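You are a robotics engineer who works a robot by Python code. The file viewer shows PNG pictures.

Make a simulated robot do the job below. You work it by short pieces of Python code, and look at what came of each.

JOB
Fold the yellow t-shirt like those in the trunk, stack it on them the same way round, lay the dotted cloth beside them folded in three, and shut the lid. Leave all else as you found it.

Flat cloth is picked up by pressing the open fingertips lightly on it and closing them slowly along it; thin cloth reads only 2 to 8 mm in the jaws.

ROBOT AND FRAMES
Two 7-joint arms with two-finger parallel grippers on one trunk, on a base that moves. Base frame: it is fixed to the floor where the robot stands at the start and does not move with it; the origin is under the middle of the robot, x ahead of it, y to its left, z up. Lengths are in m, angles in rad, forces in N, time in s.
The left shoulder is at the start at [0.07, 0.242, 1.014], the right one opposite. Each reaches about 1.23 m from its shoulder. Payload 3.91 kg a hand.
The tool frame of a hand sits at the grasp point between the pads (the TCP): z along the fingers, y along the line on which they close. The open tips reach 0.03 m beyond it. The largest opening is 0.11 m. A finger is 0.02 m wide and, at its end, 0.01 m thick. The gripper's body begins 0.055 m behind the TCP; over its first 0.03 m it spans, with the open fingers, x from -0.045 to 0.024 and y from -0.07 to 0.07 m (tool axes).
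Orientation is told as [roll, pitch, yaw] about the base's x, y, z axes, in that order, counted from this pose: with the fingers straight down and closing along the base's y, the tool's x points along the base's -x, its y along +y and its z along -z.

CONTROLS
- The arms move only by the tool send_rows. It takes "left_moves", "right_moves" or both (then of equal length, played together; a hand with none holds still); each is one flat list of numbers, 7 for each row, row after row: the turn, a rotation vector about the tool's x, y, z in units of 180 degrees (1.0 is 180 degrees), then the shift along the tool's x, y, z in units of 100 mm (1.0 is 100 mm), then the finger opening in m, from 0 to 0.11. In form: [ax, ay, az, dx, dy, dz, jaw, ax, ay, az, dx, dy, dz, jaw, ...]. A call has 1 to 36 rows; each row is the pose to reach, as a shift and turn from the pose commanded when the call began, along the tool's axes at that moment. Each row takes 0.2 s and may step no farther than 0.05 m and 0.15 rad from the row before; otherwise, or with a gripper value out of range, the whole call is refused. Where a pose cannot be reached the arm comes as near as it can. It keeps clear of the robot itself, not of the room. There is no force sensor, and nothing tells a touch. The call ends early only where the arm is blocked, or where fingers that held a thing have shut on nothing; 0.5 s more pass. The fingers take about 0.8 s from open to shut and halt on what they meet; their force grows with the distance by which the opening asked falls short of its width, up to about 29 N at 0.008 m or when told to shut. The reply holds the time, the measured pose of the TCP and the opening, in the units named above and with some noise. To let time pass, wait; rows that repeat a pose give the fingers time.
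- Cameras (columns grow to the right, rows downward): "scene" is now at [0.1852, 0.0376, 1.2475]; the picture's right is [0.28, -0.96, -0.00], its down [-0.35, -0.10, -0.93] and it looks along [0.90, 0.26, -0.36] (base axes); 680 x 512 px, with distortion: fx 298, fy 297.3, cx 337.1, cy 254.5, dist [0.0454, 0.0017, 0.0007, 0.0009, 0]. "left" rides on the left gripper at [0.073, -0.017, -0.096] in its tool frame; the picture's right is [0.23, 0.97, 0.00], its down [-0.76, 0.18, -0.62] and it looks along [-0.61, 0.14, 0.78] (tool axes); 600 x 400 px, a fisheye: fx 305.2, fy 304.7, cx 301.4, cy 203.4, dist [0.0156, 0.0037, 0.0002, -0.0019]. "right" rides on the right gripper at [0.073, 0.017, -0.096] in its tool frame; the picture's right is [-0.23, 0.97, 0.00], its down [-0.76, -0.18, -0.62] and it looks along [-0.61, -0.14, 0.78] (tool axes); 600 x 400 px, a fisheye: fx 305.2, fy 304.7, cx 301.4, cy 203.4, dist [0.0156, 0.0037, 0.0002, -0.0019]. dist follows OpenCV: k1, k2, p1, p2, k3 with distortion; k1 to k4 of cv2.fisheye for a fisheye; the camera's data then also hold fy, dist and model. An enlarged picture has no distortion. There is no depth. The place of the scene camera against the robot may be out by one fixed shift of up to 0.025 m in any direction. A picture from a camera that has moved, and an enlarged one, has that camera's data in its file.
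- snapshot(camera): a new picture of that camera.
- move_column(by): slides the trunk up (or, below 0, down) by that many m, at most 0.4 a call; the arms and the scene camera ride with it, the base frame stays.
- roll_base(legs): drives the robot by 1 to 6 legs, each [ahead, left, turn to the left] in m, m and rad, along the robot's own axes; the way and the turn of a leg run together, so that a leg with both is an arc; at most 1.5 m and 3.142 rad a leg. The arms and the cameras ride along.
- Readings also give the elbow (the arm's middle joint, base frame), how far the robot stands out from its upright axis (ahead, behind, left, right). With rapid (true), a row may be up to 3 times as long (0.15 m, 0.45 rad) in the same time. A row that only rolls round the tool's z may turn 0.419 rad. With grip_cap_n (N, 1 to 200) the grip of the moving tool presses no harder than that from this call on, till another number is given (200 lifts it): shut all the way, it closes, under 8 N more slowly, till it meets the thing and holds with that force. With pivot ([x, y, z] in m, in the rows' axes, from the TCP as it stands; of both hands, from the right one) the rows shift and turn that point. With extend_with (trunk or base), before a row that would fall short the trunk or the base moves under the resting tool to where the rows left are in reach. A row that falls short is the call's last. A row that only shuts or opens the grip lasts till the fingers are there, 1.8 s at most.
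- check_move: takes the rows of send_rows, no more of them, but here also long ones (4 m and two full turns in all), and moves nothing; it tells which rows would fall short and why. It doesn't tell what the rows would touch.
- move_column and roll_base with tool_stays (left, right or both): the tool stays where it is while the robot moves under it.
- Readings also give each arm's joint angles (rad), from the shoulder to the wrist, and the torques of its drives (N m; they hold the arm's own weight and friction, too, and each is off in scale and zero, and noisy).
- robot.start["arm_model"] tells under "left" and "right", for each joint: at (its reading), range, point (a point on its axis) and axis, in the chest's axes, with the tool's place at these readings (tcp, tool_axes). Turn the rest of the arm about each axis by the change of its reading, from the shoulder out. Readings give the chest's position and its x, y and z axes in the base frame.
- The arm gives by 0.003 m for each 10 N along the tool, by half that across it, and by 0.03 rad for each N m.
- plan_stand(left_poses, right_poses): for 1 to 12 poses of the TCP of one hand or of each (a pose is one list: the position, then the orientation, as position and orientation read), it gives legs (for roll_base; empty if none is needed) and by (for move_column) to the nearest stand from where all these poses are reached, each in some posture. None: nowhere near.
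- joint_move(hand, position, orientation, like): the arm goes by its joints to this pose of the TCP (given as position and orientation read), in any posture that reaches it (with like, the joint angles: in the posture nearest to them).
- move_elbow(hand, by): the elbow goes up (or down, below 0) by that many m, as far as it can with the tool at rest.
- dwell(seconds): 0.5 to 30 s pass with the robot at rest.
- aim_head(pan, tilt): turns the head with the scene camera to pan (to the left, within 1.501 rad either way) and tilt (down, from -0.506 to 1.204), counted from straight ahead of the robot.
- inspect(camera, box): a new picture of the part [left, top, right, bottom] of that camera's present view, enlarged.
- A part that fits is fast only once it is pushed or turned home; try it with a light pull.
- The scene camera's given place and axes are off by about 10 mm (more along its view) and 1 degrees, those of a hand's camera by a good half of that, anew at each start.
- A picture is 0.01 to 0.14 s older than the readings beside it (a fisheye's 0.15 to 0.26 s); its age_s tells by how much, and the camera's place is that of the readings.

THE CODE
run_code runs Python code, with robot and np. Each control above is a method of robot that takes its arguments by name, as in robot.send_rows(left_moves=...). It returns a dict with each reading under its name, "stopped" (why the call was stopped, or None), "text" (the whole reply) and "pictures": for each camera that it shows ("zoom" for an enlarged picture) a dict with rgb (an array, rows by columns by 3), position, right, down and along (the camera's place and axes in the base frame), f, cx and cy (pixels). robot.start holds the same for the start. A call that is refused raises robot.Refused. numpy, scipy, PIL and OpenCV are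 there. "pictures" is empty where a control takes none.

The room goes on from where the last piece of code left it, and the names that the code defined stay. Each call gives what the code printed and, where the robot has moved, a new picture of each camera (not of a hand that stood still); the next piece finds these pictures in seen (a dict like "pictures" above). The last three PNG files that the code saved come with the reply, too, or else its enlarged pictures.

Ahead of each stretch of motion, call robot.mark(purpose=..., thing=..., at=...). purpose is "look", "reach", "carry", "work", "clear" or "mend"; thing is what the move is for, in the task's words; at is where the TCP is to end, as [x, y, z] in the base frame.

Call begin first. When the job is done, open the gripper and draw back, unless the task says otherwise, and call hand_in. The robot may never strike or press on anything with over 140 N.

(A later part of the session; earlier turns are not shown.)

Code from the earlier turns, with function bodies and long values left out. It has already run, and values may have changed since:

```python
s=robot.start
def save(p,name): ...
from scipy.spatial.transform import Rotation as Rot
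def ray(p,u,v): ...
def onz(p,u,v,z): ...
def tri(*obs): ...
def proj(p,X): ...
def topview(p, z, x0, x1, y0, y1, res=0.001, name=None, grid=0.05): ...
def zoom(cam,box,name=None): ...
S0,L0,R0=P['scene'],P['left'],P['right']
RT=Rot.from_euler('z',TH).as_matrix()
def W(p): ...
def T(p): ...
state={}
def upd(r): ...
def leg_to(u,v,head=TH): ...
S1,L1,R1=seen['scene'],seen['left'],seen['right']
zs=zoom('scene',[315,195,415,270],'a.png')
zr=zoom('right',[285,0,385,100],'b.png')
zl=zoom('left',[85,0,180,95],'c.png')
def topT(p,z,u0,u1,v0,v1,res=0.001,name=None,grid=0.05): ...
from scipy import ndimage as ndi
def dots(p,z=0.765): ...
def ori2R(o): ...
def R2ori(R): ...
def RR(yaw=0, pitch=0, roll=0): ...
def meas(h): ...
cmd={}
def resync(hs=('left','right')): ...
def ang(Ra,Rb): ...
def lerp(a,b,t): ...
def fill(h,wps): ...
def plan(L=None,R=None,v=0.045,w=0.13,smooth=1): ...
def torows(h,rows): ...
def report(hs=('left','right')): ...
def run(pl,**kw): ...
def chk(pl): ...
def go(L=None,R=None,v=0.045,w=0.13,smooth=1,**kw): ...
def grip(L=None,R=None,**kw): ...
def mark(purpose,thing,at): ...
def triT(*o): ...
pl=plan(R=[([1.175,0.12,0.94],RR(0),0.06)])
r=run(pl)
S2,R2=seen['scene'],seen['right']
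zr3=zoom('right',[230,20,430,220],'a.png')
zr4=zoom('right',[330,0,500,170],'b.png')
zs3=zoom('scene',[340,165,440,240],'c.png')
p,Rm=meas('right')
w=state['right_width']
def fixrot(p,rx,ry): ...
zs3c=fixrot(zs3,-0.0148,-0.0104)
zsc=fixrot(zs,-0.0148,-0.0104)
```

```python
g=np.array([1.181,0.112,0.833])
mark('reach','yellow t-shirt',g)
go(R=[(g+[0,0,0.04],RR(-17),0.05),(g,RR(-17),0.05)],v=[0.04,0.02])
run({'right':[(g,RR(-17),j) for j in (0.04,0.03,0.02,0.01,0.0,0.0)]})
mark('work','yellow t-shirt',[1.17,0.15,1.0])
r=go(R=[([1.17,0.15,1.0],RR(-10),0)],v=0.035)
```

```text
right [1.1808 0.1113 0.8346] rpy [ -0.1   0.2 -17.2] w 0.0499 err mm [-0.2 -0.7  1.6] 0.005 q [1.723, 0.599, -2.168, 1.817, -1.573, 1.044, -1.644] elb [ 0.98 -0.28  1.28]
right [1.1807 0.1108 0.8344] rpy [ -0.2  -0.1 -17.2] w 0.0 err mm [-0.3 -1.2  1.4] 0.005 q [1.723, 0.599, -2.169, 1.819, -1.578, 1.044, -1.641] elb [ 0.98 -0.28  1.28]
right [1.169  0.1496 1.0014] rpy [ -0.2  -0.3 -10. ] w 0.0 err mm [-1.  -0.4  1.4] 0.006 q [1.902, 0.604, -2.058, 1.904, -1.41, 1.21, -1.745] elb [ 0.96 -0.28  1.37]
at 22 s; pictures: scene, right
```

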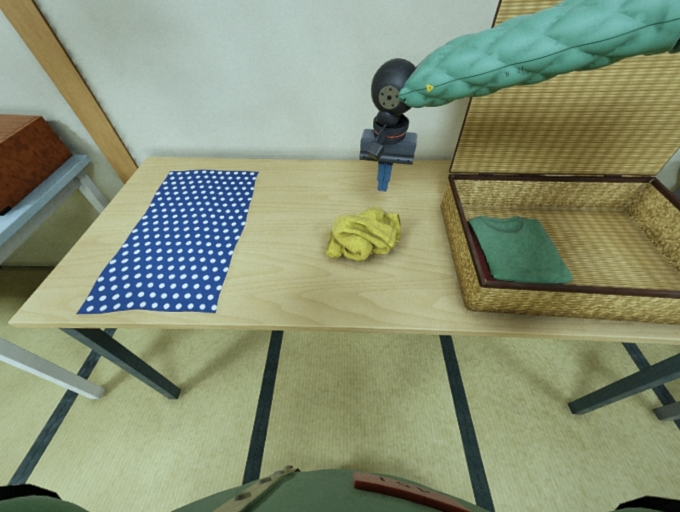

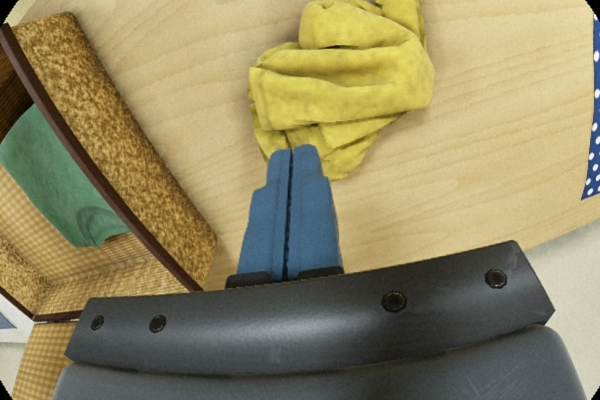

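```python
S3,R3=seen['scene'],seen['right']
zr5=zoom('right',[235,0,445,190],'a.png')
zs5=zoom('scene',[315,195,415,270],'b.png')
zl5=zoom('left',[85,0,180,95],'c.png')
```

```text
at 22 s; pictures: a.png, b.png, c.png
```

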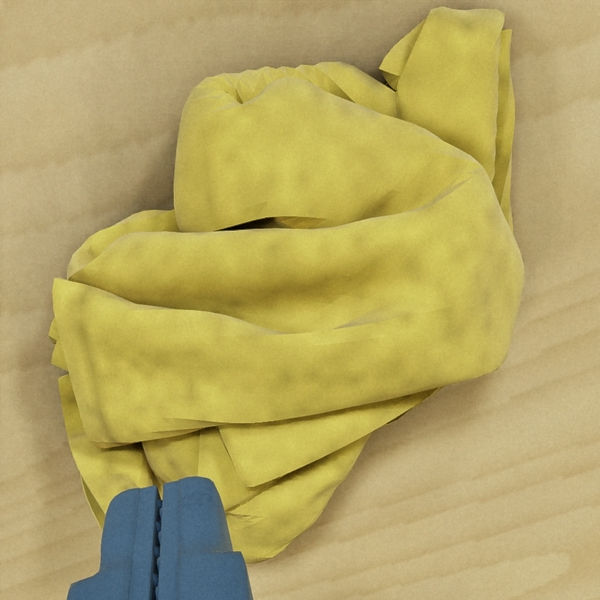

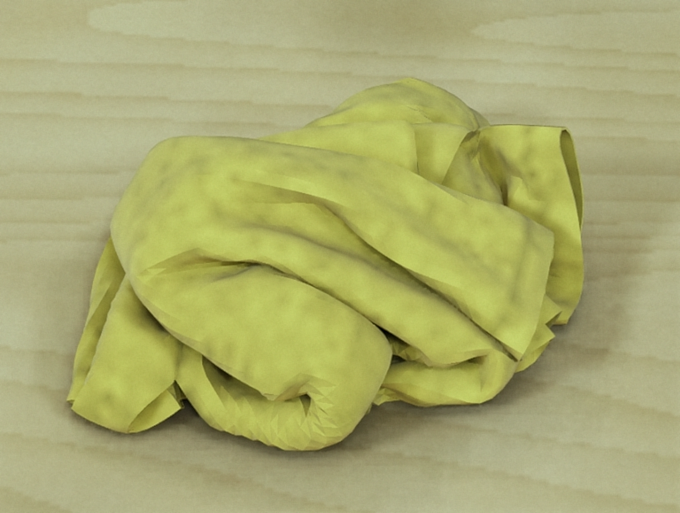

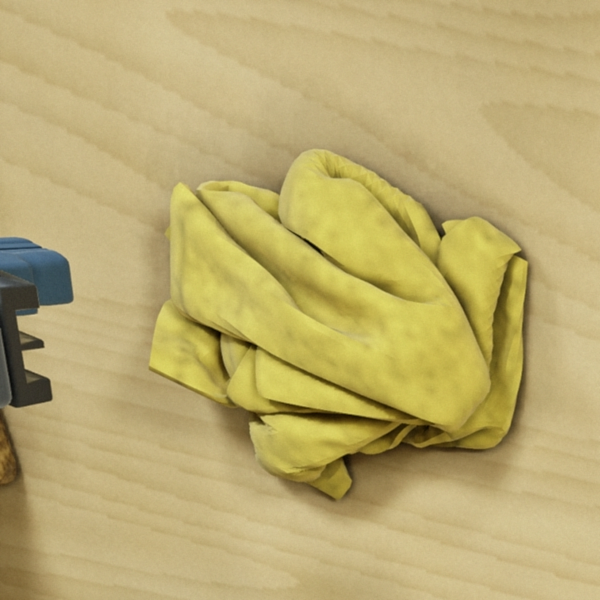

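```python
from scipy.optimize import least_squares
from scipy.spatial import cKDTree
def dots(p,z=0.765):
    res=0.001
    im=topT(p,z,0.88,1.68,0.45,0.95,res,None,0).astype(float)
    blue=(im[...,2]>im[...,0]+12)&(im.sum(2)>30)
    red=ndi.gaussian_filter(im[...,0],2.0)
    inside=ndi.binary_erosion(ndi.binary_fill_holes(ndi.binary_closing(blue,iterations=10)),iterations=9)
    pk=(red==ndi.maximum_filter(red,17))&inside&(red>ndi.minimum_filter(red,21)+60)
    out=[]
    for r_,c_ in zip(*np.nonzero(pk)):
        if min(r_,c_)<13: continue
        for it in range(3):
            r0,c0=int(round(r_)),int(round(c_))
            w=im[r0-12:r0+13,c0-12:c0+13,0]; yy,xx=np.mgrid[-12:13,-12:13]
            w=np.clip(w-(w.max()+w.min())/2,0,None)*(yy**2+xx**2<=144)
            r_,c_=r0+(w*yy).sum()/w.sum(),c0+(w*xx).sum()/w.sum()
        out.append([1.68-r_*res,0.95-c_*res])
    out=np.array(out); _,i=np.unique(out.round(3),axis=0,return_index=True); return out[i]
PP=dict(S1=S1,L1=L1,R1=R1,L0=L0)
DD={k:dots(p) for k,p in PP.items()}
init=dict(S1=(-0.02,0.018),L1=(0,0),R1=(0,0),L0=(0.02,0.012))
ref=DD['L1']; tree=cKDTree(ref); tracks=[[] for _ in ref]
for k,d in DD.items():
    q=d+init[k]
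    for it in range(15):
        e,i=tree.query(q); ok=e<0.009
        A=np.c_[d,np.ones(len(d))]; M=np.linalg.lstsq(A[ok],ref[i[ok]],rcond=None)[0]; q=A@M
    e,i=tree.query(q); ok=e<0.004
    print(k,len(d),ok.sum(),np.median(e).round(4),(q-d).mean(0).round(4))
    for j in np.nonzero(ok)[0]:
        uv=proj(PP[k],W([*d[j],0.765]))[0]; tracks[i[j]].append(({'S':'scene','L':'left','R':'right'}[k[0]],PP[k],*uv))
dot_tracks=[t for t in tracks if len(t)>=3][::5]
print(len(dot_tracks))
man=[[('scene',zs5,67,402),('right',zr5,511,30),('right',zr,492,79),('left',zl,527,261)],
     [('scene',zs5,188,400),('right',zr5,379,68),('right',zr4,325,121),('right',zr,398,85),('left',zl,441,222)],
     [('scene',zs,512,333),('right',zr3,151,181),('right',zr,142,197),('left',zl,175,192)],
     [('scene',zs,548,203),('right',zr3,146,413),('right',zr,134,355)],
     [('scene',zs,553,124),('right',zr3,158,520),('right',zr,133,417),('left',zl,151,366)],
     [('scene',zs,566,325),('right',zr3,103,293),('right',zr,100,284),('left',zl,162,313)],
     [('scene',zs5,520,361),('right',zr5,54,279),('left',zl5,180,182)],
     [('scene',S1,10,322),],
     ]
man=[m for m in man if len(m)>1]
def corr(p,x):
    q=dict(p); B=np.stack([p['right'],p['down'],p['along']],1)
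    q['position']=np.array(p['position'])+B@x[3:6]; B=B@Rot.from_rotvec(x[:3]).as_matrix()
    q['right'],q['down'],q['along']=B.T; return q
CAL={c:np.zeros(6) for c in('scene','left','right')}
known=[]   # (cam,pic,u,v,X base)
p_=np.array([1.1745,0.1194,0.9411]);R_=RR(0.1,-0.2,-0.2)
known+=[('scene',zs3,449,297,W(p_+R_@np.array([0,-0.035,0.03]))),('scene',zs3,257,296,W(p_+R_@np.array([0,0.035,0.03])))]
def BA():
    names=list(CAL)
    def res(x):
        C={c:x[6*i:6*i+6] for i,c in enumerate(names)}; cache={}; out=[]
        def cp(c,p):
            if id(p) not in cache: cache[id(p)]=corr(p,C[c])
            return cache[id(p)]
        for tr,flat in [(t,True) for t in dot_tracks]+[(t,False) for t in man]:
            X,_=tri(*[(cp(c,p),u,v) for c,p,u,v in tr])
            if flat: X[2]=x[18]
            for c,p,u,v in tr:
                out+=list((proj(cp(c,p),X)[0]-[u,v])/p['f']/(0.006 if flat else 0.003))
        for c,p,u,v,X in known: out+=list((proj(cp(c,p),X)[0]-[u,v])/p['f']/0.002)
        for c in names:
            sr,sp=(0.012,0.012) if c=='scene' else (0.007,0.004)
            out+=list(C[c][:3]/sr)+list(C[c][3:]/sp)
        return np.array(out)
    o=least_squares(res,np.r_[np.concatenate([CAL[c] for c in names]),0.765],loss='soft_l1',x_scale=0.01)
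    for i,c in enumerate(names): CAL[c]=o.x[6*i:6*i+6]; print(c,CAL[c].round(4))
    cov=np.linalg.inv(o.jac.T@o.jac)
    print('z',o.x[18],'+-',np.sqrt(cov[18,18]),'rms',np.sqrt(np.mean(o.fun**2)))
    return o
o=BA()
for tr in man: print(triT(*[(corr(p,CAL[c]),u,v) for c,p,u,v in tr]))
```

```text
S1 200 178 0.0004 [-0.0213  0.0142]
L1 178 178 0.0 [-0. -0.]
R1 140 140 0.0003 [0.0003 0.0022]
L0 190 170 0.0004 [0.0161 0.0073]
35
scene [-0.0077 -0.0058 -0.0072 -0.0045  0.0092 -0.0181]
left [ 0.0032 -0.0027  0.0132 -0.0026  0.0011 -0.0038]
right [ 0.0048 -0.0044 -0.0003  0.0026  0.0018 -0.0004]
z 0.761386281299973 +- 0.003931162878153265 rms 1.1893992100328374
(array([1.1412, 0.2926, 0.7644]), [0.0006, 0.0009, 0.0006, 0.0007])
(array([1.1321, 0.244 , 0.7758]), [0.0032, 0.0008, 0.0007, 0.0005, 0.0029])
(array([1.1481, 0.1099, 0.8062]), [0.0003, 0.0001, 0.0001, 0.0003])
(array([1.2145, 0.0906, 0.815 ]), [0.0007, 0.0015, 0.0013])
(array([1.2414, 0.0875, 0.8346]), [0.0015, 0.0004, 0.0021, 0.0017])
(array([1.1955, 0.0761, 0.7728]), [0.0086, 0.0101, 0.0107, 0.0285])
(array([1.1454, 0.1043, 0.792 ]), [0.0009, 0.0009, 0.0004])
at 22 s; pictures: none, as the robot has not moved
```

```python
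ZT=0.762
def C(p,cam): return corr(p,CAL[cam])
g=np.array([1.172,0.118,0.805])
mark('mend','yellow t-shirt',g)
go(R=[(g+[0,0,0.07],RR(-17),0.055),(g,RR(-17),0.055)],v=[0.045,0.025])
r=run({'right':[(g,RR(-17),j) for j in (0.044,0.033,0.022,0.011,0.0,0.0)]})
```

```text
right [1.1715 0.117  0.8072] rpy [  0.    0.1 -16.8] w 0.0542 err mm [-0.5 -1.   2.2] 0.004 q [1.681, 0.586, -2.171, 1.813, -1.618, 1.023, -1.62] elb [ 0.98 -0.27  1.26]
right [1.1711 0.1167 0.8066] rpy [ -0.1   0.2 -17.2] w 0.0067 err mm [-0.9 -1.3  1.6] 0.005 q [1.679, 0.588, -2.171, 1.813, -1.616, 1.023, -1.614] elb [ 0.98 -0.27  1.26]
at 31 s; pictures: scene, right
```

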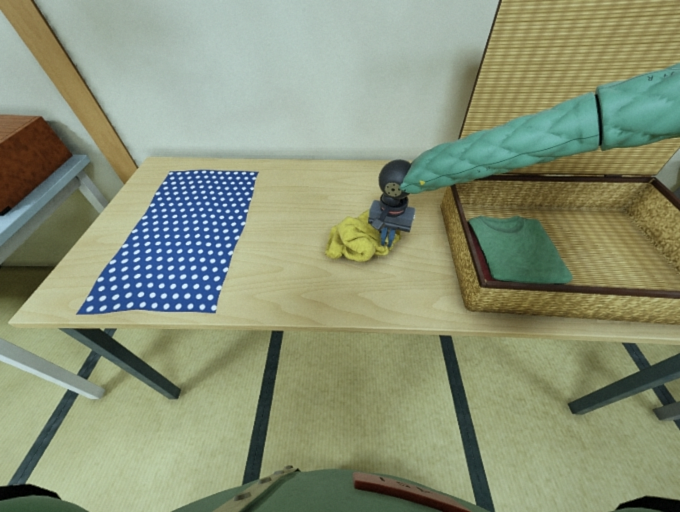

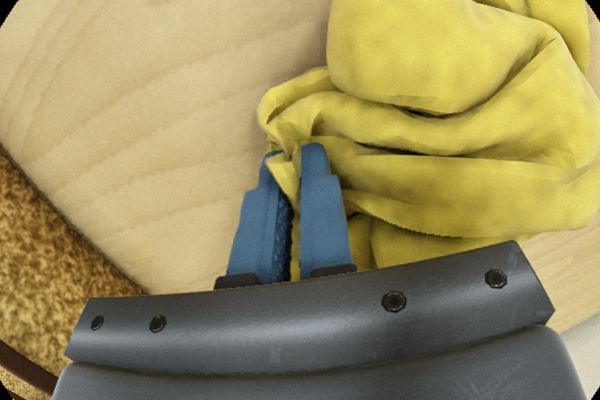

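```python
pl=plan(R=[([1.17,0.16,1.0],RR(-10),0),([1.10,0.16,1.42],RR(0),0)],v=0.045)
chk(pl)
mark('work','yellow t-shirt',[1.10,0.16,1.42])
r=run(pl)
r=upd(robot.aim_head(pan=0.0,tilt=0.62))
```

```text
14 rows: every row is in reach
right [1.0975 0.1587 1.4215] rpy [-0.2  0.1  0. ] w 0.0067 err mm [-2.5 -1.3  1.5] 0.004 q [2.307, 0.62, -1.763, 1.794, -0.946, 1.684, -1.974] elb [ 0.86 -0.29  1.54]
at 37 s; pictures: scene, right
```

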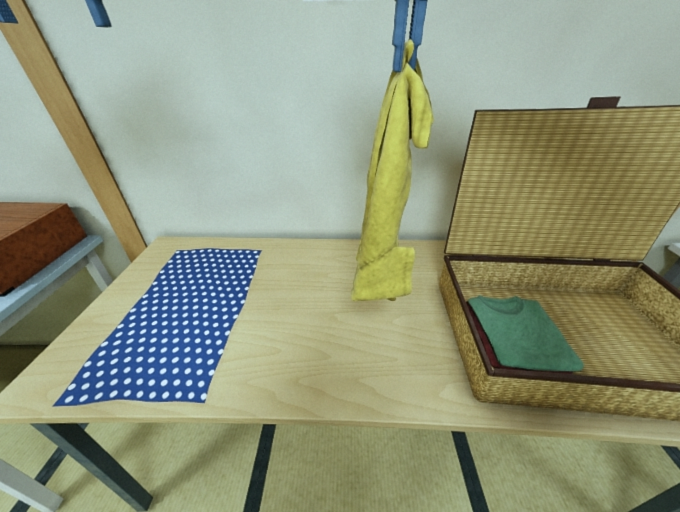

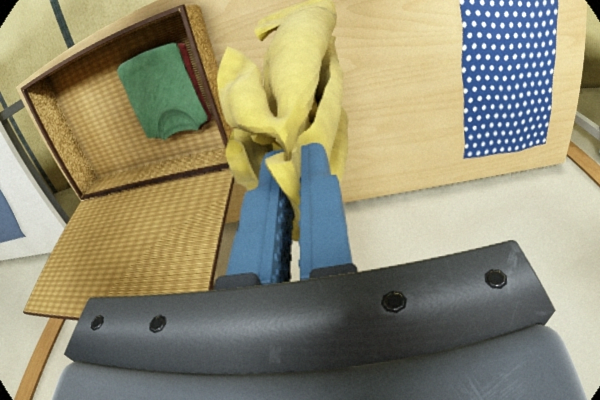

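```python
S4=seen['scene']
za=zoom('scene',[330,30,490,180],'a.png')
zb=zoom('scene',[310,190,460,310],'b.png')
L4=robot.snapshot(camera='left')['pictures']['left']; save(L4,'c.png')
```

```text
at 38 s; pictures: a.png, b.png, c.png
```

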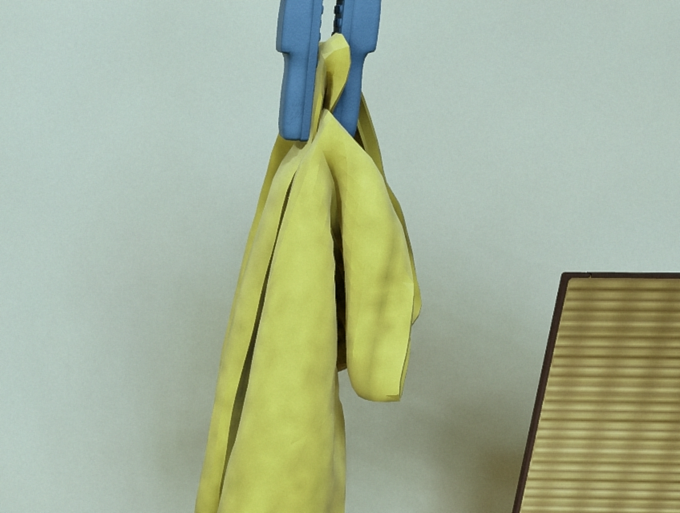

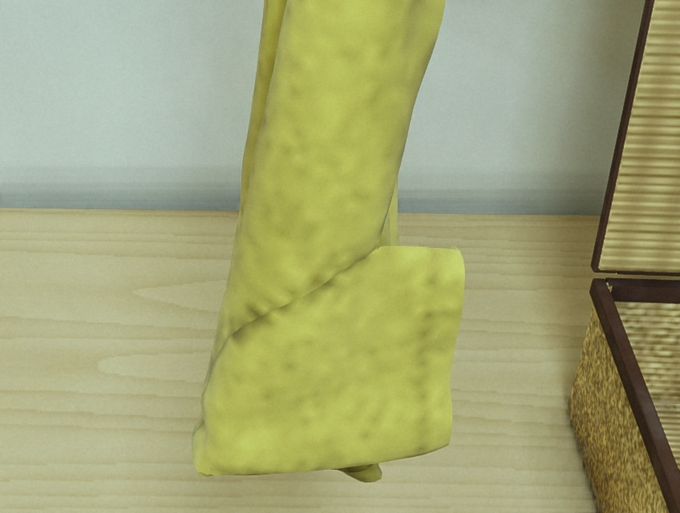

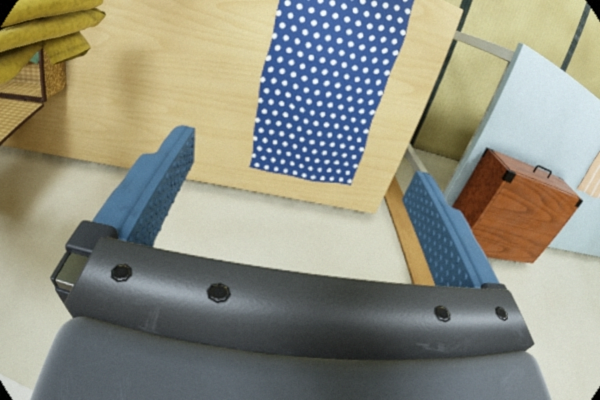

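```python
pl=plan(L=[([1.0,0.36,1.0],RR(-25,-90),0.06)],R=[([1.22,0.2,1.55],RR(-100),0)],v=0.045,w=0.11)
r=chk(pl)
print(r.keys())
```

```text
16 rows: left hand would fall short: row 10, 11, 12, 13, 14, 15, 16 (row 10: joint 4 at its end (1 is at the shoulder); short by 0.011 m and 0.035 rad; another posture of the arm reaches the last pose; with extend_with the robot looks for a place from which the rows are in reach)
dict_keys(['stopped', 'text', 'left hand would fall short', 'pictures'])
at 38 s; pictures: scene
```

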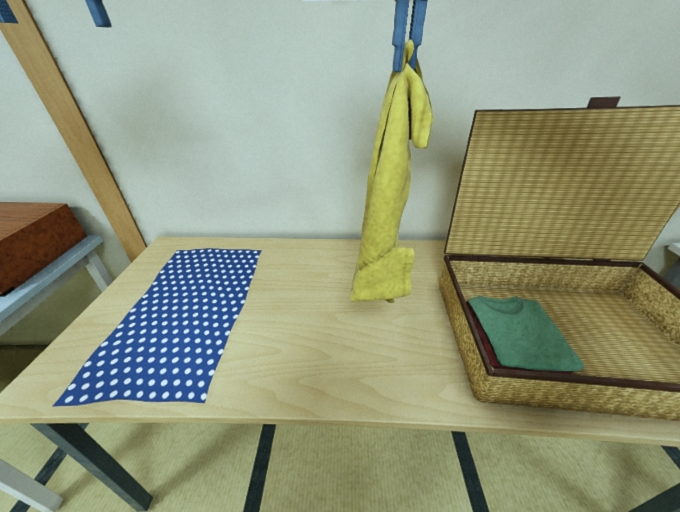

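```python
AM=s['arm_model']
def fk(h,q):
    m=AM[h]; pts=np.array(m['point']+[m['tcp']],float); ax=np.array(m['axis'],float); Rt=np.array(m['tool_axes'],float).T
    for i in range(7):
        Q=Rot.from_rotvec(ax[i]/np.linalg.norm(ax[i])*(q[i]-m['at'][i])).as_matrix()
        pts[i+1:]=(pts[i+1:]-pts[i])@Q.T+pts[i]; ax[i+1:]=ax[i+1:]@Q.T; Rt=Q@Rt
    Cx=np.array(state['chest axes']).T; c=np.array(state['chest position'])
    return (pts@Cx.T+c)@RT, RT.T@Cx@Rt
for h in cmd:
    pts,Rt=fk(h,state[h+'_joint angles']); print(h,pts.round(3).tolist(),np.degrees(R2ori(Rt)).round(1))
    print(np.linalg.norm(np.diff(pts,axis=0),axis=1).round(3))
q=list(state['left_joint angles']); q[3]=2.513; pts,_=fk('left',q); print('min wrist dist',np.linalg.norm(pts[5]-pts[1]))
for tgt in (([1.1,0.36,1.0],RR(-35,-90),0.06),([1.12,0.33,0.98],RR(-30,-90),0.06),([1.08,0.38,1.0],RR(-40,-80),0.06)):
    chk(plan(L=[tgt],R=[([1.28,0.2,1.55],RR(-115),0)],v=0.045,w=0.11))
```

```text
left [[0.509, 0.393, 1.233], [0.508, 0.479, 1.233], [0.542, 0.595, 1.342], [0.654, 0.851, 1.6], [0.804, 0.794, 1.638], [1.095, 0.623, 1.663], [1.096, 0.623, 1.608], [1.097, 0.622, 1.473]] [-0.  -0.4  0.9]
[0.087 0.162 0.38  0.164 0.339 0.055 0.135]
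right [[0.514, 0.081, 1.233], [0.515, -0.006, 1.233], [0.614, -0.098, 1.322], [0.866, -0.285, 1.538], [0.955, -0.153, 1.578], [1.087, 0.157, 1.617], [1.088, 0.157, 1.562], [1.089, 0.157, 1.427]] [-0.1 -0.4 -0. ]
[0.087 0.162 0.38  0.164 0.339 0.055 0.135]
min wrist dist 0.39412206490620066
19 rows: left hand would fall short: row 15, 16, 17, 18, 19 (row 15: joint 1, 5 at its end (1 is at the shoulder); short by 0.023 m and 0.07 rad; another posture of the arm reaches the last pose; with extend_with the robot looks for a place from which the rows are in reach)
19 rows: left hand would fall short: row 15, 16, 17, 18, 19 (row 15: joint 1, 5 at its end (1 is at the shoulder); short by 0.032 m and 0.105 rad; another posture of the arm reaches the last pose; with extend_with the robot looks for a place from which the rows are in reach)
19 rows: left hand would fall short: row 16, 17, 18, 19 (row 16: joint 1, 5 at its end (1 is at the shoulder); short by 0.016 m and 0.052 rad; another posture of the arm reaches the last pose; with extend_with the robot looks for a place from which the rows are in reach)
at 38 s; pictures: scene
```

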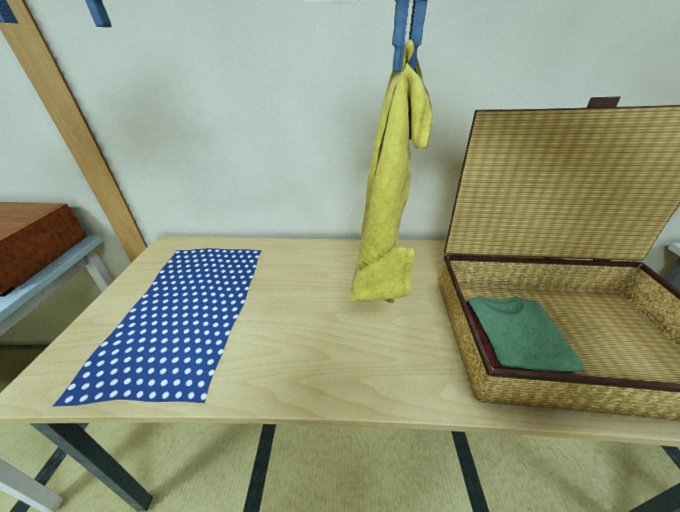

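```python
def ik(h,p,R,q0,wreg=0.003,wmid=0.0):
    lo,hi=np.array(AM[h]['range']).T; q0=np.clip(q0,lo+0.02,hi-0.02)
    def f(q):
        pts,Rt=fk(h,q)
        return np.r_[pts[7]-p,0.3*Rot.from_matrix(R@Rt.T).as_rotvec(),wreg*(q-q0),wmid*((q-(lo+hi)/2)/(hi-lo)*2)**3]
    o=least_squares(f,q0,bounds=(lo,hi),max_nfev=60); return o.x,np.linalg.norm(o.fun[:6])
rng=np.random.default_rng(0)
lo,hi=np.array(AM['left']['range']).T
def survey(h,p,R,n=25):
    out=[]
    for i in range(n):
        q,e=ik(h,np.array(p),R,rng.uniform(lo,hi),0.0005,0.004)
        if e<0.003:
            pts,_=fk(h,q); out.append((round(float(np.min(np.minimum(q-lo,hi-q))),2),q.round(2).tolist(),pts[3].round(2).tolist()))
    for o in sorted(out,reverse=True)[:10]: print(o)
print('pregrasp');survey('left',[1.1,0.36,1.0],RR(-35,-90))
print('table');survey('left',[1.1,0.36,0.8],RR(-90,0))
```

```text
pregrasp
(0.22, [1.21, 1.03, -1.72, 2.3, 2.45, 0.73, -1.25], [0.79, 0.93, 1.12])
(0.22, [1.16, 1.04, -1.66, 2.3, 2.46, 0.71, -1.28], [0.78, 0.93, 1.11])
(0.22, [0.66, 0.98, -1.09, 2.3, -0.44, -0.55, 1.44], [0.72, 0.91, 0.99])
(0.22, [0.59, 0.96, -1.01, 2.3, -0.39, -0.53, 1.35], [0.7, 0.91, 0.97])
(0.22, [0.56, 0.95, -0.97, 2.3, -0.36, -0.52, 1.31], [0.7, 0.9, 0.96])
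(0.22, [0.38, 0.85, -0.75, 2.3, -0.14, -0.49, 1.0], [0.67, 0.87, 0.9])
(0.22, [0.13, 0.56, -0.4, 2.3, 0.4, -0.54, 0.23], [0.6, 0.75, 0.78])
(0.22, [0.08, 0.43, -0.3, 2.3, 0.56, -0.61, -0.02], [0.58, 0.69, 0.74])
(0.22, [0.07, 0.39, -0.27, 2.3, 0.59, -0.63, -0.08], [0.57, 0.68, 0.73])
(0.22, [0.05, 0.33, -0.23, 2.3, 0.63, -0.67, -0.16], [0.57, 0.65, 0.72])
table
(0.58, [1.3, 0.71, -1.72, 1.94, 1.25, -1.35, -0.31], [0.92, 0.81, 1.11])
(0.24, [1.06, 0.71, -1.42, 1.94, -2.0, 1.53, 2.76], [0.88, 0.81, 1.02])
(0.23, [1.08, 0.71, -1.45, 1.94, -1.99, 1.51, 2.77], [0.89, 0.81, 1.03])
(0.23, [1.08, 0.71, -1.45, 1.94, -1.99, 1.51, 2.77], [0.89, 0.81, 1.03])
(0.22, [1.14, 0.72, -1.52, 1.94, -1.96, 1.47, 2.79], [0.9, 0.81, 1.05])
(0.22, [1.14, 0.72, -1.52, 1.94, -1.96, 1.47, 2.79], [0.9, 0.81, 1.05])
(0.21, [1.15, 0.72, -1.54, 1.94, -1.95, 1.46, 2.79], [0.9, 0.81, 1.06])
at 38 s; pictures: none, as the robot has not moved
```

```python
mark('work','yellow t-shirt',[1.25,0.2,1.55])
r=go(R=[([1.25,0.2,1.55],RR(-95),0)],v=0.03,w=0.11)
S5=seen['scene']
za=zoom('scene',[300,130,440,250],'a.png')
zb=zoom('scene',[290,10,450,150],'b.png')
L5=robot.snapshot(camera='left')['pictures']['left']; save(L5,'c.png')
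```

```text
right [1.2484 0.1992 1.5512] rpy [  0.3  -0.1 -95.1] w 0.0065 err mm [-1.6 -0.8  1.2] 0.006 q [2.447, 0.29, -2.056, 1.175, -0.757, 1.751, -0.717] elb [ 0.87 -0.12  1.63]
at 43 s; pictures: scene, right, a.png, b.png, c.png
```

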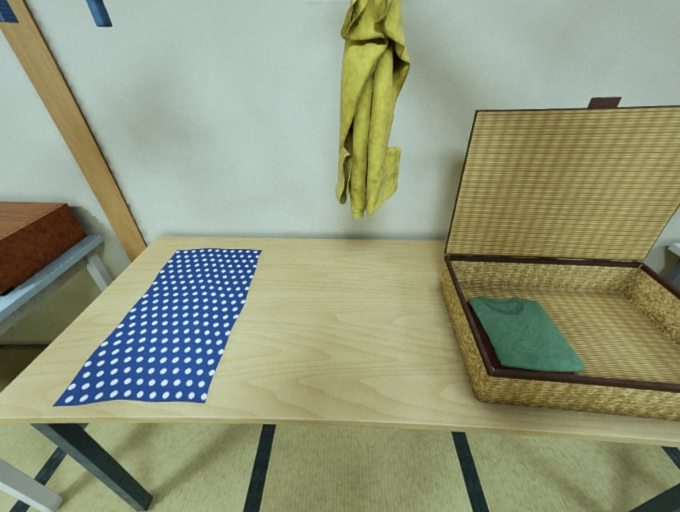

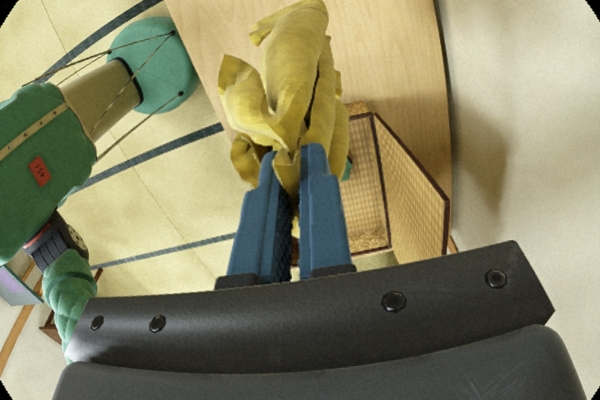

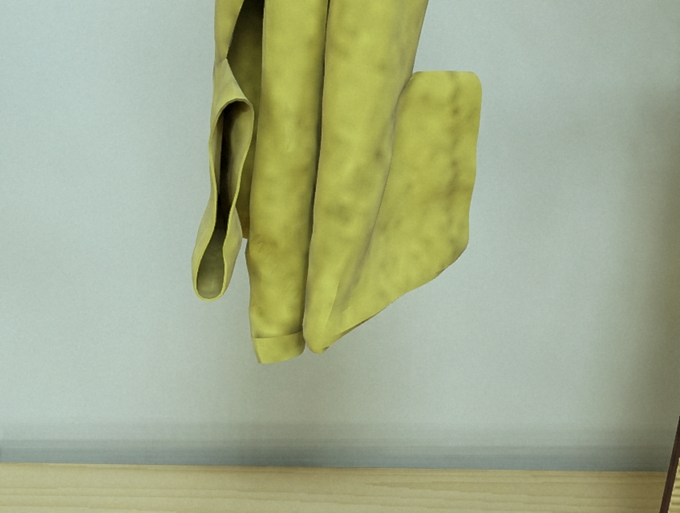

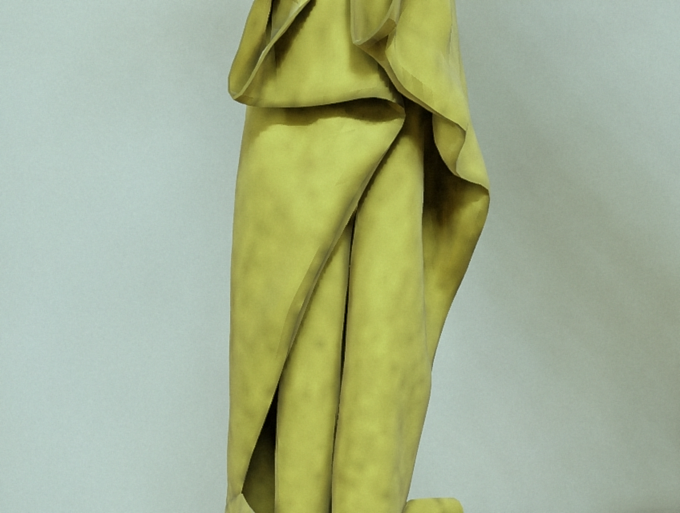

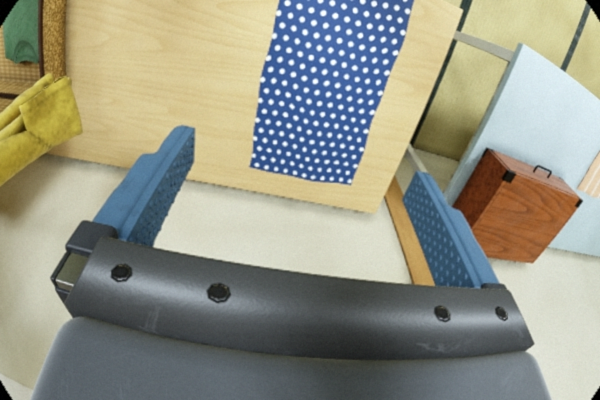

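```python
za=zoom('scene',[315,140,425,225],'a.png')
zb=zoom('left',[0,60,110,170],'b.png')
zc=zoom('right',[230,0,350,120],'c.png')
```

```text
at 44 s; pictures: a.png, b.png, c.png
```

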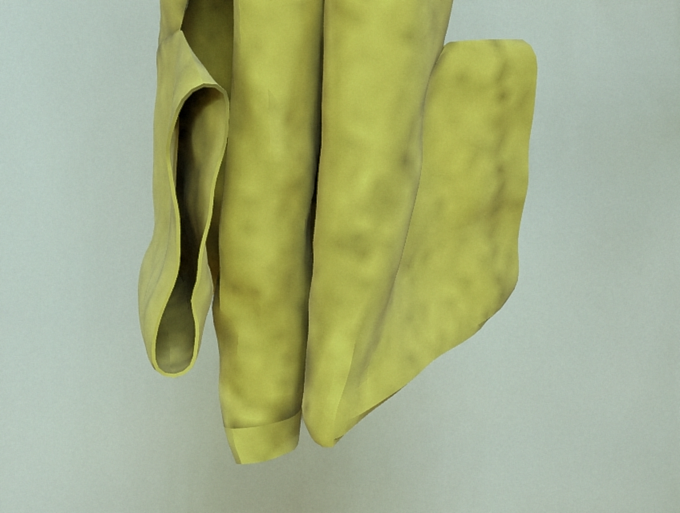

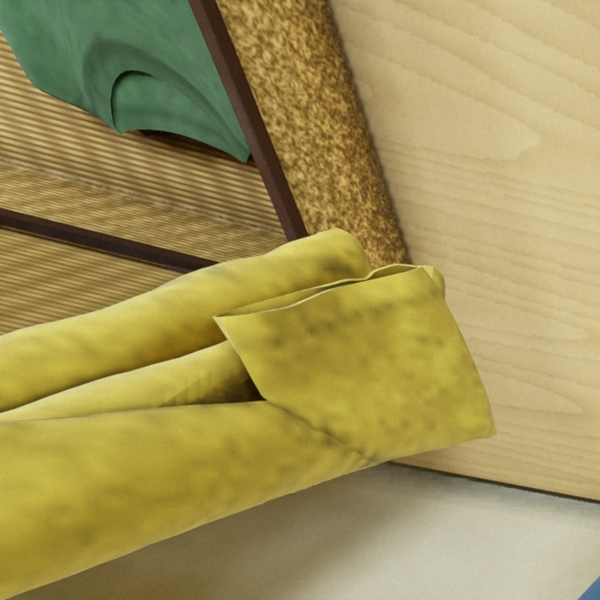

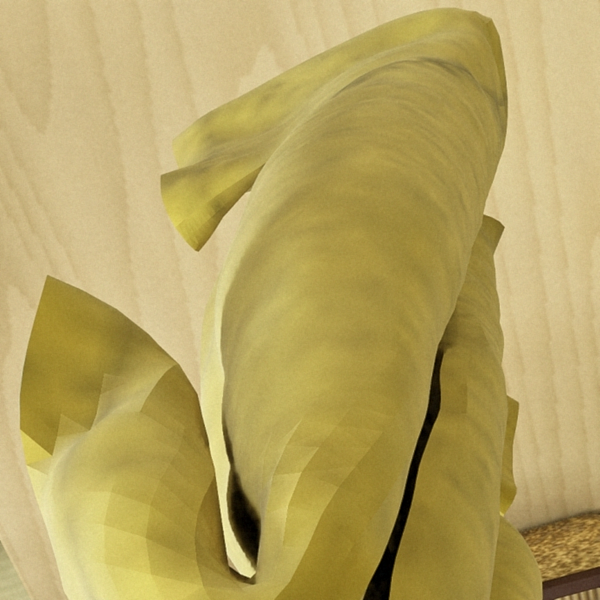

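```python
za_,zb_,zc_=C(za,'scene'),C(zb,'left'),C(zc,'right')
print('cuff bottom',triT((za_,175,375),(zb_,422,266)),triT((za_,175,375),(zb_,422,266),(zc_,177,165)))
print('cuff top',triT((za_,208,85),(zb_,214,317),(zc_,197,250)))
print('armpit',triT((za_,180,30),(zb_,266,400)))
print('A',triT((zb_,494,432),(zc_,470,10)))
print('D',triT((za_,328,446),(zb_,345,230)))
print('B',triT((za_,240,463),(zb_,440,275)))
def onv(p,u,v,vv,axis=1):
    o,d=ray(p,u,v); o,d=T(o),T(d); return (o+d*(vv-o[axis])/d[axis]).round(4)
for vv in (0.23,0.245,0.26): print(onv(zb_,494,432,vv),proj(za_,W(onv(zb_,494,432,vv))),proj(zc_,W(onv(zb_,494,432,vv))))
```

```text
cuff bottom (array([1.2039, 0.248 , 1.1383]), [0.0014, 0.0014]) (array([1.2006, 0.247 , 1.14  ]), [0.001, 0.0039, 0.0041])
cuff top (array([1.2093, 0.2323, 1.2436]), [0.0054, 0.0009, 0.0054])
armpit (array([1.2428, 0.2471, 1.2523]), [0.0007, 0.0007])
A (array([1.3129, 0.2544, 1.1324]), [0.0011, 0.0011])
D (array([1.2017, 0.1894, 1.1124]), [0.0001, 0.0001])
B (array([1.2248, 0.221 , 1.0918]), [0.0002, 0.0002])
[1.334  0.23   1.1014] [[215.6711618  320.32217755]] [[535.31155531  62.69922924]]
[1.3219 0.245  1.12  ] [[181.88257059 291.40639945]] [[499.8089628   28.38261773]]
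[1.3098 0.26   1.1386] [[146.24028368 260.9042559 ]] [[460.5308808   -9.58336125]]
at 44 s; pictures: none, as the robot has not moved
```

```python
Rg=RR(-5,-135); g=np.array([1.262,0.252,1.143]); pre=g-0.11*Rg[:,2]; print(pre)
survey('left',pre,Rg)
q,e=ik('left',pre,Rg,np.array([1.0,1.0,-1.5,2.0,-1.0,-1.0,2.0])); print(q.round(2),e)
# follow on to the hanging pose
for t in np.linspace(0,1,7):
    p_,R_,_=lerp((g,Rg,0),(np.array([1.15,0.36,1.42]),RR(-70,0),0),t); q,e=ik('left',p_,R_,q,0.003,0.003); print(q.round(2),round(e,4))
```

```text
[1.18451424 0.25877913 1.06521825]
(0.59, [0.74, 0.52, -1.19, 1.93, -1.49, -1.15, 1.8], [0.84, 0.72, 0.88])
(0.59, [0.61, 0.46, -1.02, 1.93, -1.58, -1.01, 1.8], [0.81, 0.7, 0.83])
(0.59, [0.49, 0.38, -0.87, 1.93, -1.68, -0.86, 1.81], [0.77, 0.66, 0.79])
(0.59, [0.48, 0.38, -0.86, 1.93, 1.46, 0.85, -1.33], [0.77, 0.66, 0.79])
(0.59, [0.47, 0.37, -0.85, 1.93, 1.45, 0.84, -1.33], [0.76, 0.65, 0.79])
(0.59, [0.47, 0.36, -0.84, 1.93, -1.69, -0.83, 1.81], [0.76, 0.65, 0.78])
(0.59, [0.45, 0.35, -0.82, 1.93, 1.43, 0.81, -1.33], [0.75, 0.64, 0.78])
(0.59, [0.44, 0.34, -0.8, 1.93, 1.41, 0.79, -1.32], [0.75, 0.64, 0.77])
(0.59, [0.39, 0.29, -0.73, 1.93, 1.35, 0.72, -1.3], [0.73, 0.61, 0.76])
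(0.59, [0.36, 0.26, -0.7, 1.93, 1.32, 0.68, -1.29], [0.72, 0.6, 0.75])
[ 0.97  0.57 -1.47  1.93 -1.37 -1.37  1.83] 2.3885327416383088e-05
[ 1.04  0.52 -1.34  1.83 -1.28 -1.22  1.84] 0.0
[ 1.19  0.67 -1.37  2.05 -0.72 -1.03  1.5 ] 0.0
[ 1.46  0.79 -1.46  2.16 -0.03 -0.93  1.17] 0.0001
[ 1.71  0.83 -1.48  2.15  0.73 -0.93  0.72] 0.0001
[ 1.82  0.8  -1.41  2.03  1.35 -1.18  0.29] 0.0
[ 1.94  0.72 -1.43  1.86  1.74 -1.52  0.04] 0.0
[ 2.1   0.62 -1.57  1.67  2.04 -1.83 -0.12] 0.0
at 44 s; pictures: none, as the robot has not moved
```

```python
p1=np.array([1.12,0.34,1.03]); R1_=RR(-10,-125)
q1,e=ik('left',p1,R1_,np.array([0.97,0.57,-1.47,1.93,-1.37,-1.37,1.83])); print(q1.round(2),e)
q0=np.array(state['left_joint angles'])
for t in np.linspace(0,1,9):
    pts,_=fk('left',q0+(q1-q0)*t); print(pts[[3,5,7]].round(2).tolist())
mark('reach','yellow t-shirt',g)
def jmove(h,p,R,q):
    r=upd(robot.joint_move(hand=h,position=W(p).tolist(),orientation=R2ori(RT@R).tolist(),like=[float(x) for x in q]))
    cmd[h]=(np.array(p,float),R,cmd[h][2]); report([h]); return r
try:
    r=jmove('left',p1,R1_,q1); print(r['text'][:200])
except robot.Refused as ex: print('refused',ex)
```

```text
[ 0.92  0.79 -1.51  2.14 -1.28 -1.31  1.88] 1.0516415262755305e-05
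[[0.66, 0.85, 1.6], [1.1, 0.62, 1.66], [1.1, 0.62, 1.47]]
[[0.59, 0.93, 1.53], [1.06, 0.78, 1.58], [1.12, 0.74, 1.4]]
[[0.54, 0.98, 1.44], [1.03, 0.89, 1.46], [1.14, 0.83, 1.31]]
[[0.52, 1.01, 1.34], [1.02, 0.93, 1.31], [1.16, 0.85, 1.21]]
[[0.54, 1.02, 1.23], [1.02, 0.89, 1.17], [1.18, 0.82, 1.12]]
[[0.58, 1.01, 1.13], [1.03, 0.8, 1.05], [1.21, 0.72, 1.05]]
[[0.65, 0.97, 1.05], [1.03, 0.66, 0.97], [1.21, 0.6, 1.02]]
[[0.74, 0.92, 1.0], [1.02, 0.5, 0.93], [1.18, 0.46, 1.02]]
[[0.83, 0.84, 0.99], [0.97, 0.37, 0.92], [1.12, 0.34, 1.03]]
refused it found no way there; nothing moved
at 44 s; pictures: scene
```

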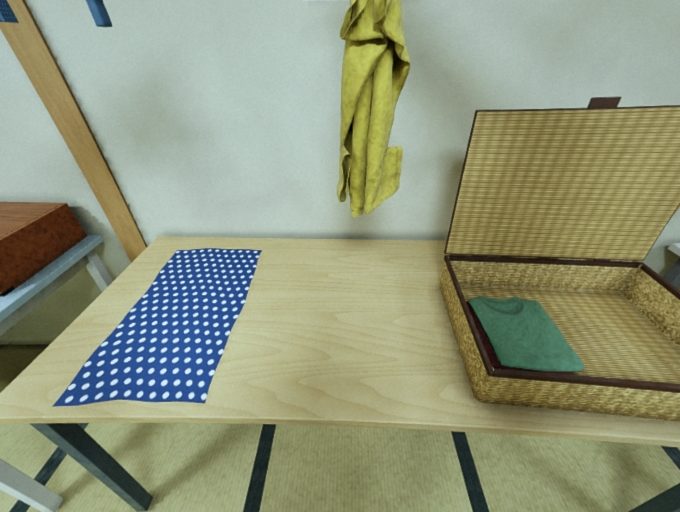

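```python
qm=q0+(q1-q0)*0.5
pts,Rm=fk('left',qm)
try:
    r=jmove('left',pts[7],Rm,qm)
    r=jmove('left',p1,R1_,q1)
except robot.Refused as ex: print('refused',ex)
print(state['time'])
```

```text
left [1.1856 0.8163 1.1157] rpy [  39.9   70.  -162.7] w 0.11 err mm [ 1.8  0.3 -2.2] 0.009 q [0.25, 1.592, -0.382, 1.937, -1.07, 0.15, -0.323] elb [0.53 1.02 1.24]
refused it found no way there; nothing moved
48.0
at 48 s; pictures: scene, left
```

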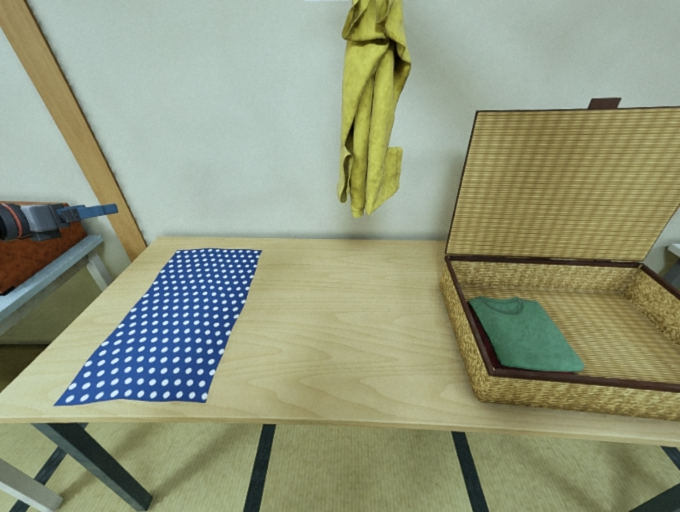

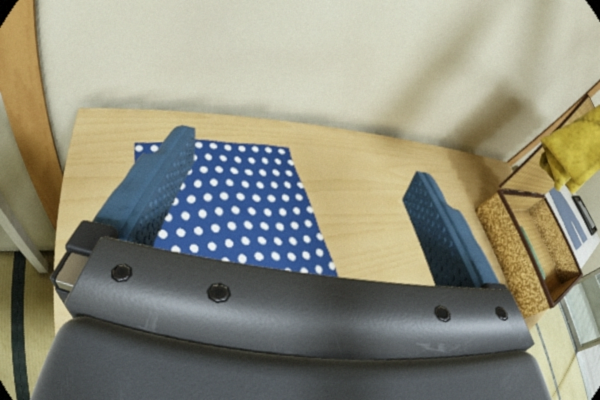

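```python
L6=seen['left']
qa=np.array(state['left_joint angles'])
wps=[]
for t in np.linspace(0,1,7)[1:]:
    pts,Rt=fk('left',qa+(q1-qa)*t); wps.append((pts[7]+np.array([0,0,0.02*np.sin(np.pi*t)]),Rt,0.11-0.06*t)); print(pts[[3,5,7]].round(2).tolist())
wps.append((pre,Rg,0.045))
plA=plan(L=wps,v=0.04,w=0.13); chk(plA)
Z180=Rot.from_euler('z',np.pi).as_matrix()
plB=plan(L=[(p1,R1_@Z180,0.05),(pre,Rg@Z180,0.045)],v=0.04,w=0.13); chk(plB)
```

```text
[[0.56, 1.02, 1.17], [1.02, 0.84, 1.09], [1.19, 0.76, 1.07]]
[[0.59, 1.0, 1.1], [1.02, 0.76, 1.02], [1.2, 0.69, 1.04]]
[[0.64, 0.98, 1.05], [1.03, 0.66, 0.97], [1.2, 0.61, 1.02]]
[[0.7, 0.94, 1.02], [1.02, 0.56, 0.94], [1.19, 0.51, 1.02]]
[[0.76, 0.9, 0.99], [1.0, 0.46, 0.93], [1.16, 0.42, 1.02]]
[[0.83, 0.84, 0.99], [0.97, 0.37, 0.92], [1.12, 0.34, 1.03]]
26 rows: every row is in reach
15 rows: every row is in reach
at 48 s; pictures: scene
```

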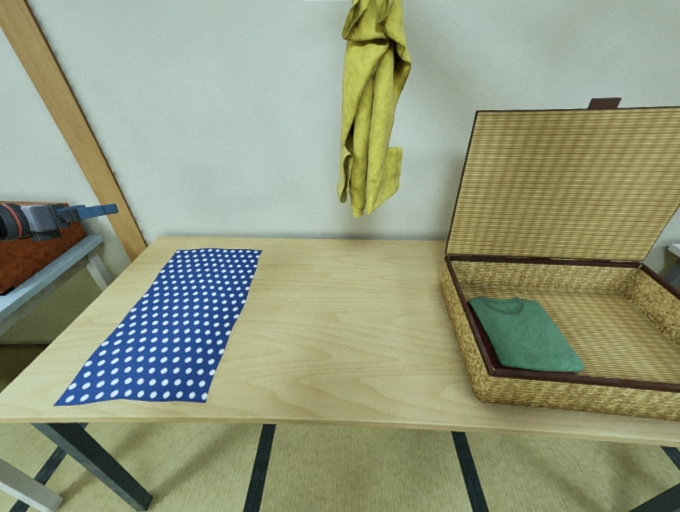

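```python
Rg=RR(-5,-135)@Z180
pre=g-0.13*Rg[:,2]
pl=plan(L=[([1.14,0.42,1.04],RR(-8,-125)@Z180,0.06),(pre,Rg,0.045)],v=0.04,w=0.12)
r=run(pl)
```

```text
left [1.1711 0.2598 1.0505] rpy [-179.7   45.2   -4.9] w 0.045 err mm [ 0.7 -0.2 -0.6] 0.006 q [0.143, -0.019, -0.414, 1.958, -2.417, -0.368, -0.887] elb [0.62 0.46 0.7 ]
at 54 s; pictures: scene, left
```

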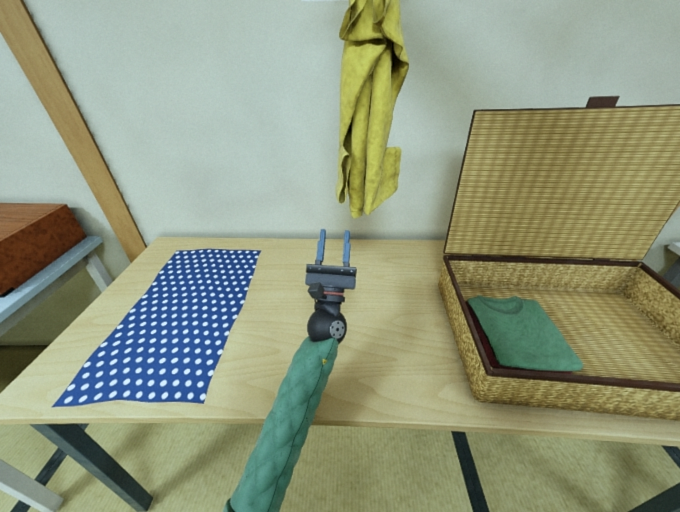

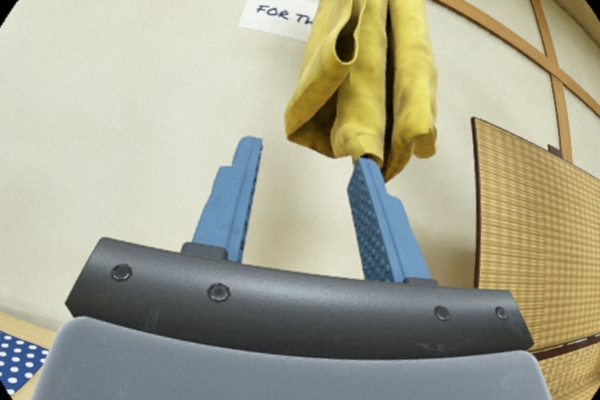

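```python
S7,L7=seen['scene'],seen['left']
za=zoom('scene',[300,140,425,275],'a.png')
zb=zoom('left',[260,0,460,200],'b.png')
```

```text
at 54 s; pictures: a.png, b.png
```

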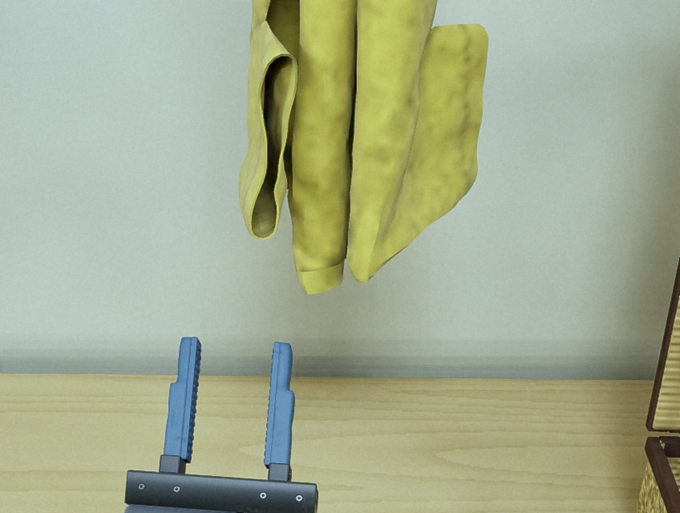

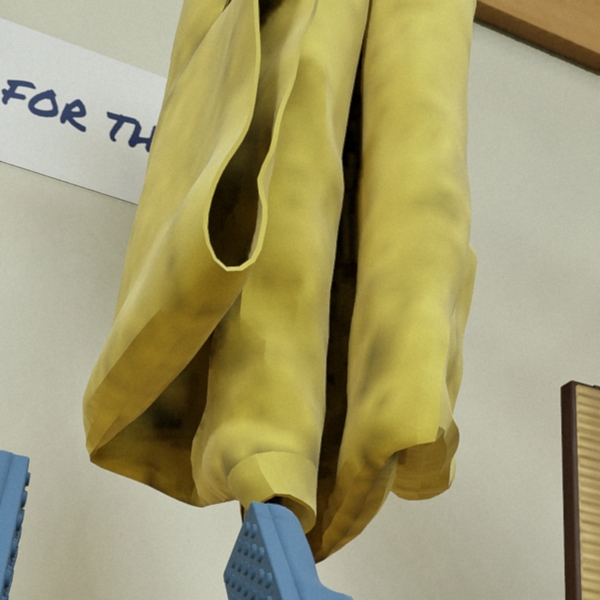

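```python
za_,zb_=C(za,'scene'),C(zb,'left')
print('cuff',triT((za_,263,238),(zb_,232,270)))
print('band left top',triT((za_,297,272),(zb_,228,475)),'band right top',triT((za_,344,262),(zb_,316,465)))
for uu in (1.29,1.31,1.33): print('A',onv(zb_,90,460,uu,0), 'mid',onv(zb_,197,503,uu-0.02,0),onv(zb_,197,503,uu-0.05,0))
p,Rm=meas('left'); w=state['left_width']
for sy in(-1,1):
    X=W(p+Rm@np.array([0,sy*(w/2+0.005),0.03])); print(proj(za_,X),proj(C(L7,'left'),X))
```

```text
cuff (array([1.2004, 0.2426, 1.1392]), [0.0019, 0.0019])
band left top (array([1.2335, 0.2227, 1.1001]), [0.0003, 0.0003]) band right top (array([1.2325, 0.1948, 1.1086]), [0.0007, 0.0007])
A [1.29   0.254  1.1144] mid [1.27   0.2184 1.1011] [1.24   0.2284 1.0919]
A [1.31   0.2509 1.1212] mid [1.29   0.2118 1.1073] [1.26   0.2217 1.098 ]
A [1.33   0.2478 1.128 ] mid [1.31   0.2051 1.1135] [1.28   0.2151 1.1042]
[[194.90283785 342.20727363]] [[252.83415775 152.1874582 ]]
[[284.3600552  348.05196382]] [[360.32564589 172.44714761]]
at 54 s; pictures: none, as the robot has not moved
```

```python
Rg=RR(-8,-135)@Z180
g=np.array([1.259,0.256,1.131])
mark('reach','yellow t-shirt',g)
r=go(L=[(g-0.06*Rg[:,2],Rg,0.04),(g,Rg,0.04)],v=[0.03,0.02])
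za=zoom('scene',[300,130,425,255],'a.png')
```

```text
left [1.2589 0.2561 1.1311] rpy [-179.7   45.1   -7.7] w 0.04 err mm [-0.1  0.1  0.1] 0.004 q [0.342, -0.08, -0.344, 1.855, -2.344, -0.234, -0.899] elb [0.72 0.43 0.74]
at 56 s; pictures: scene, left, a.png
```

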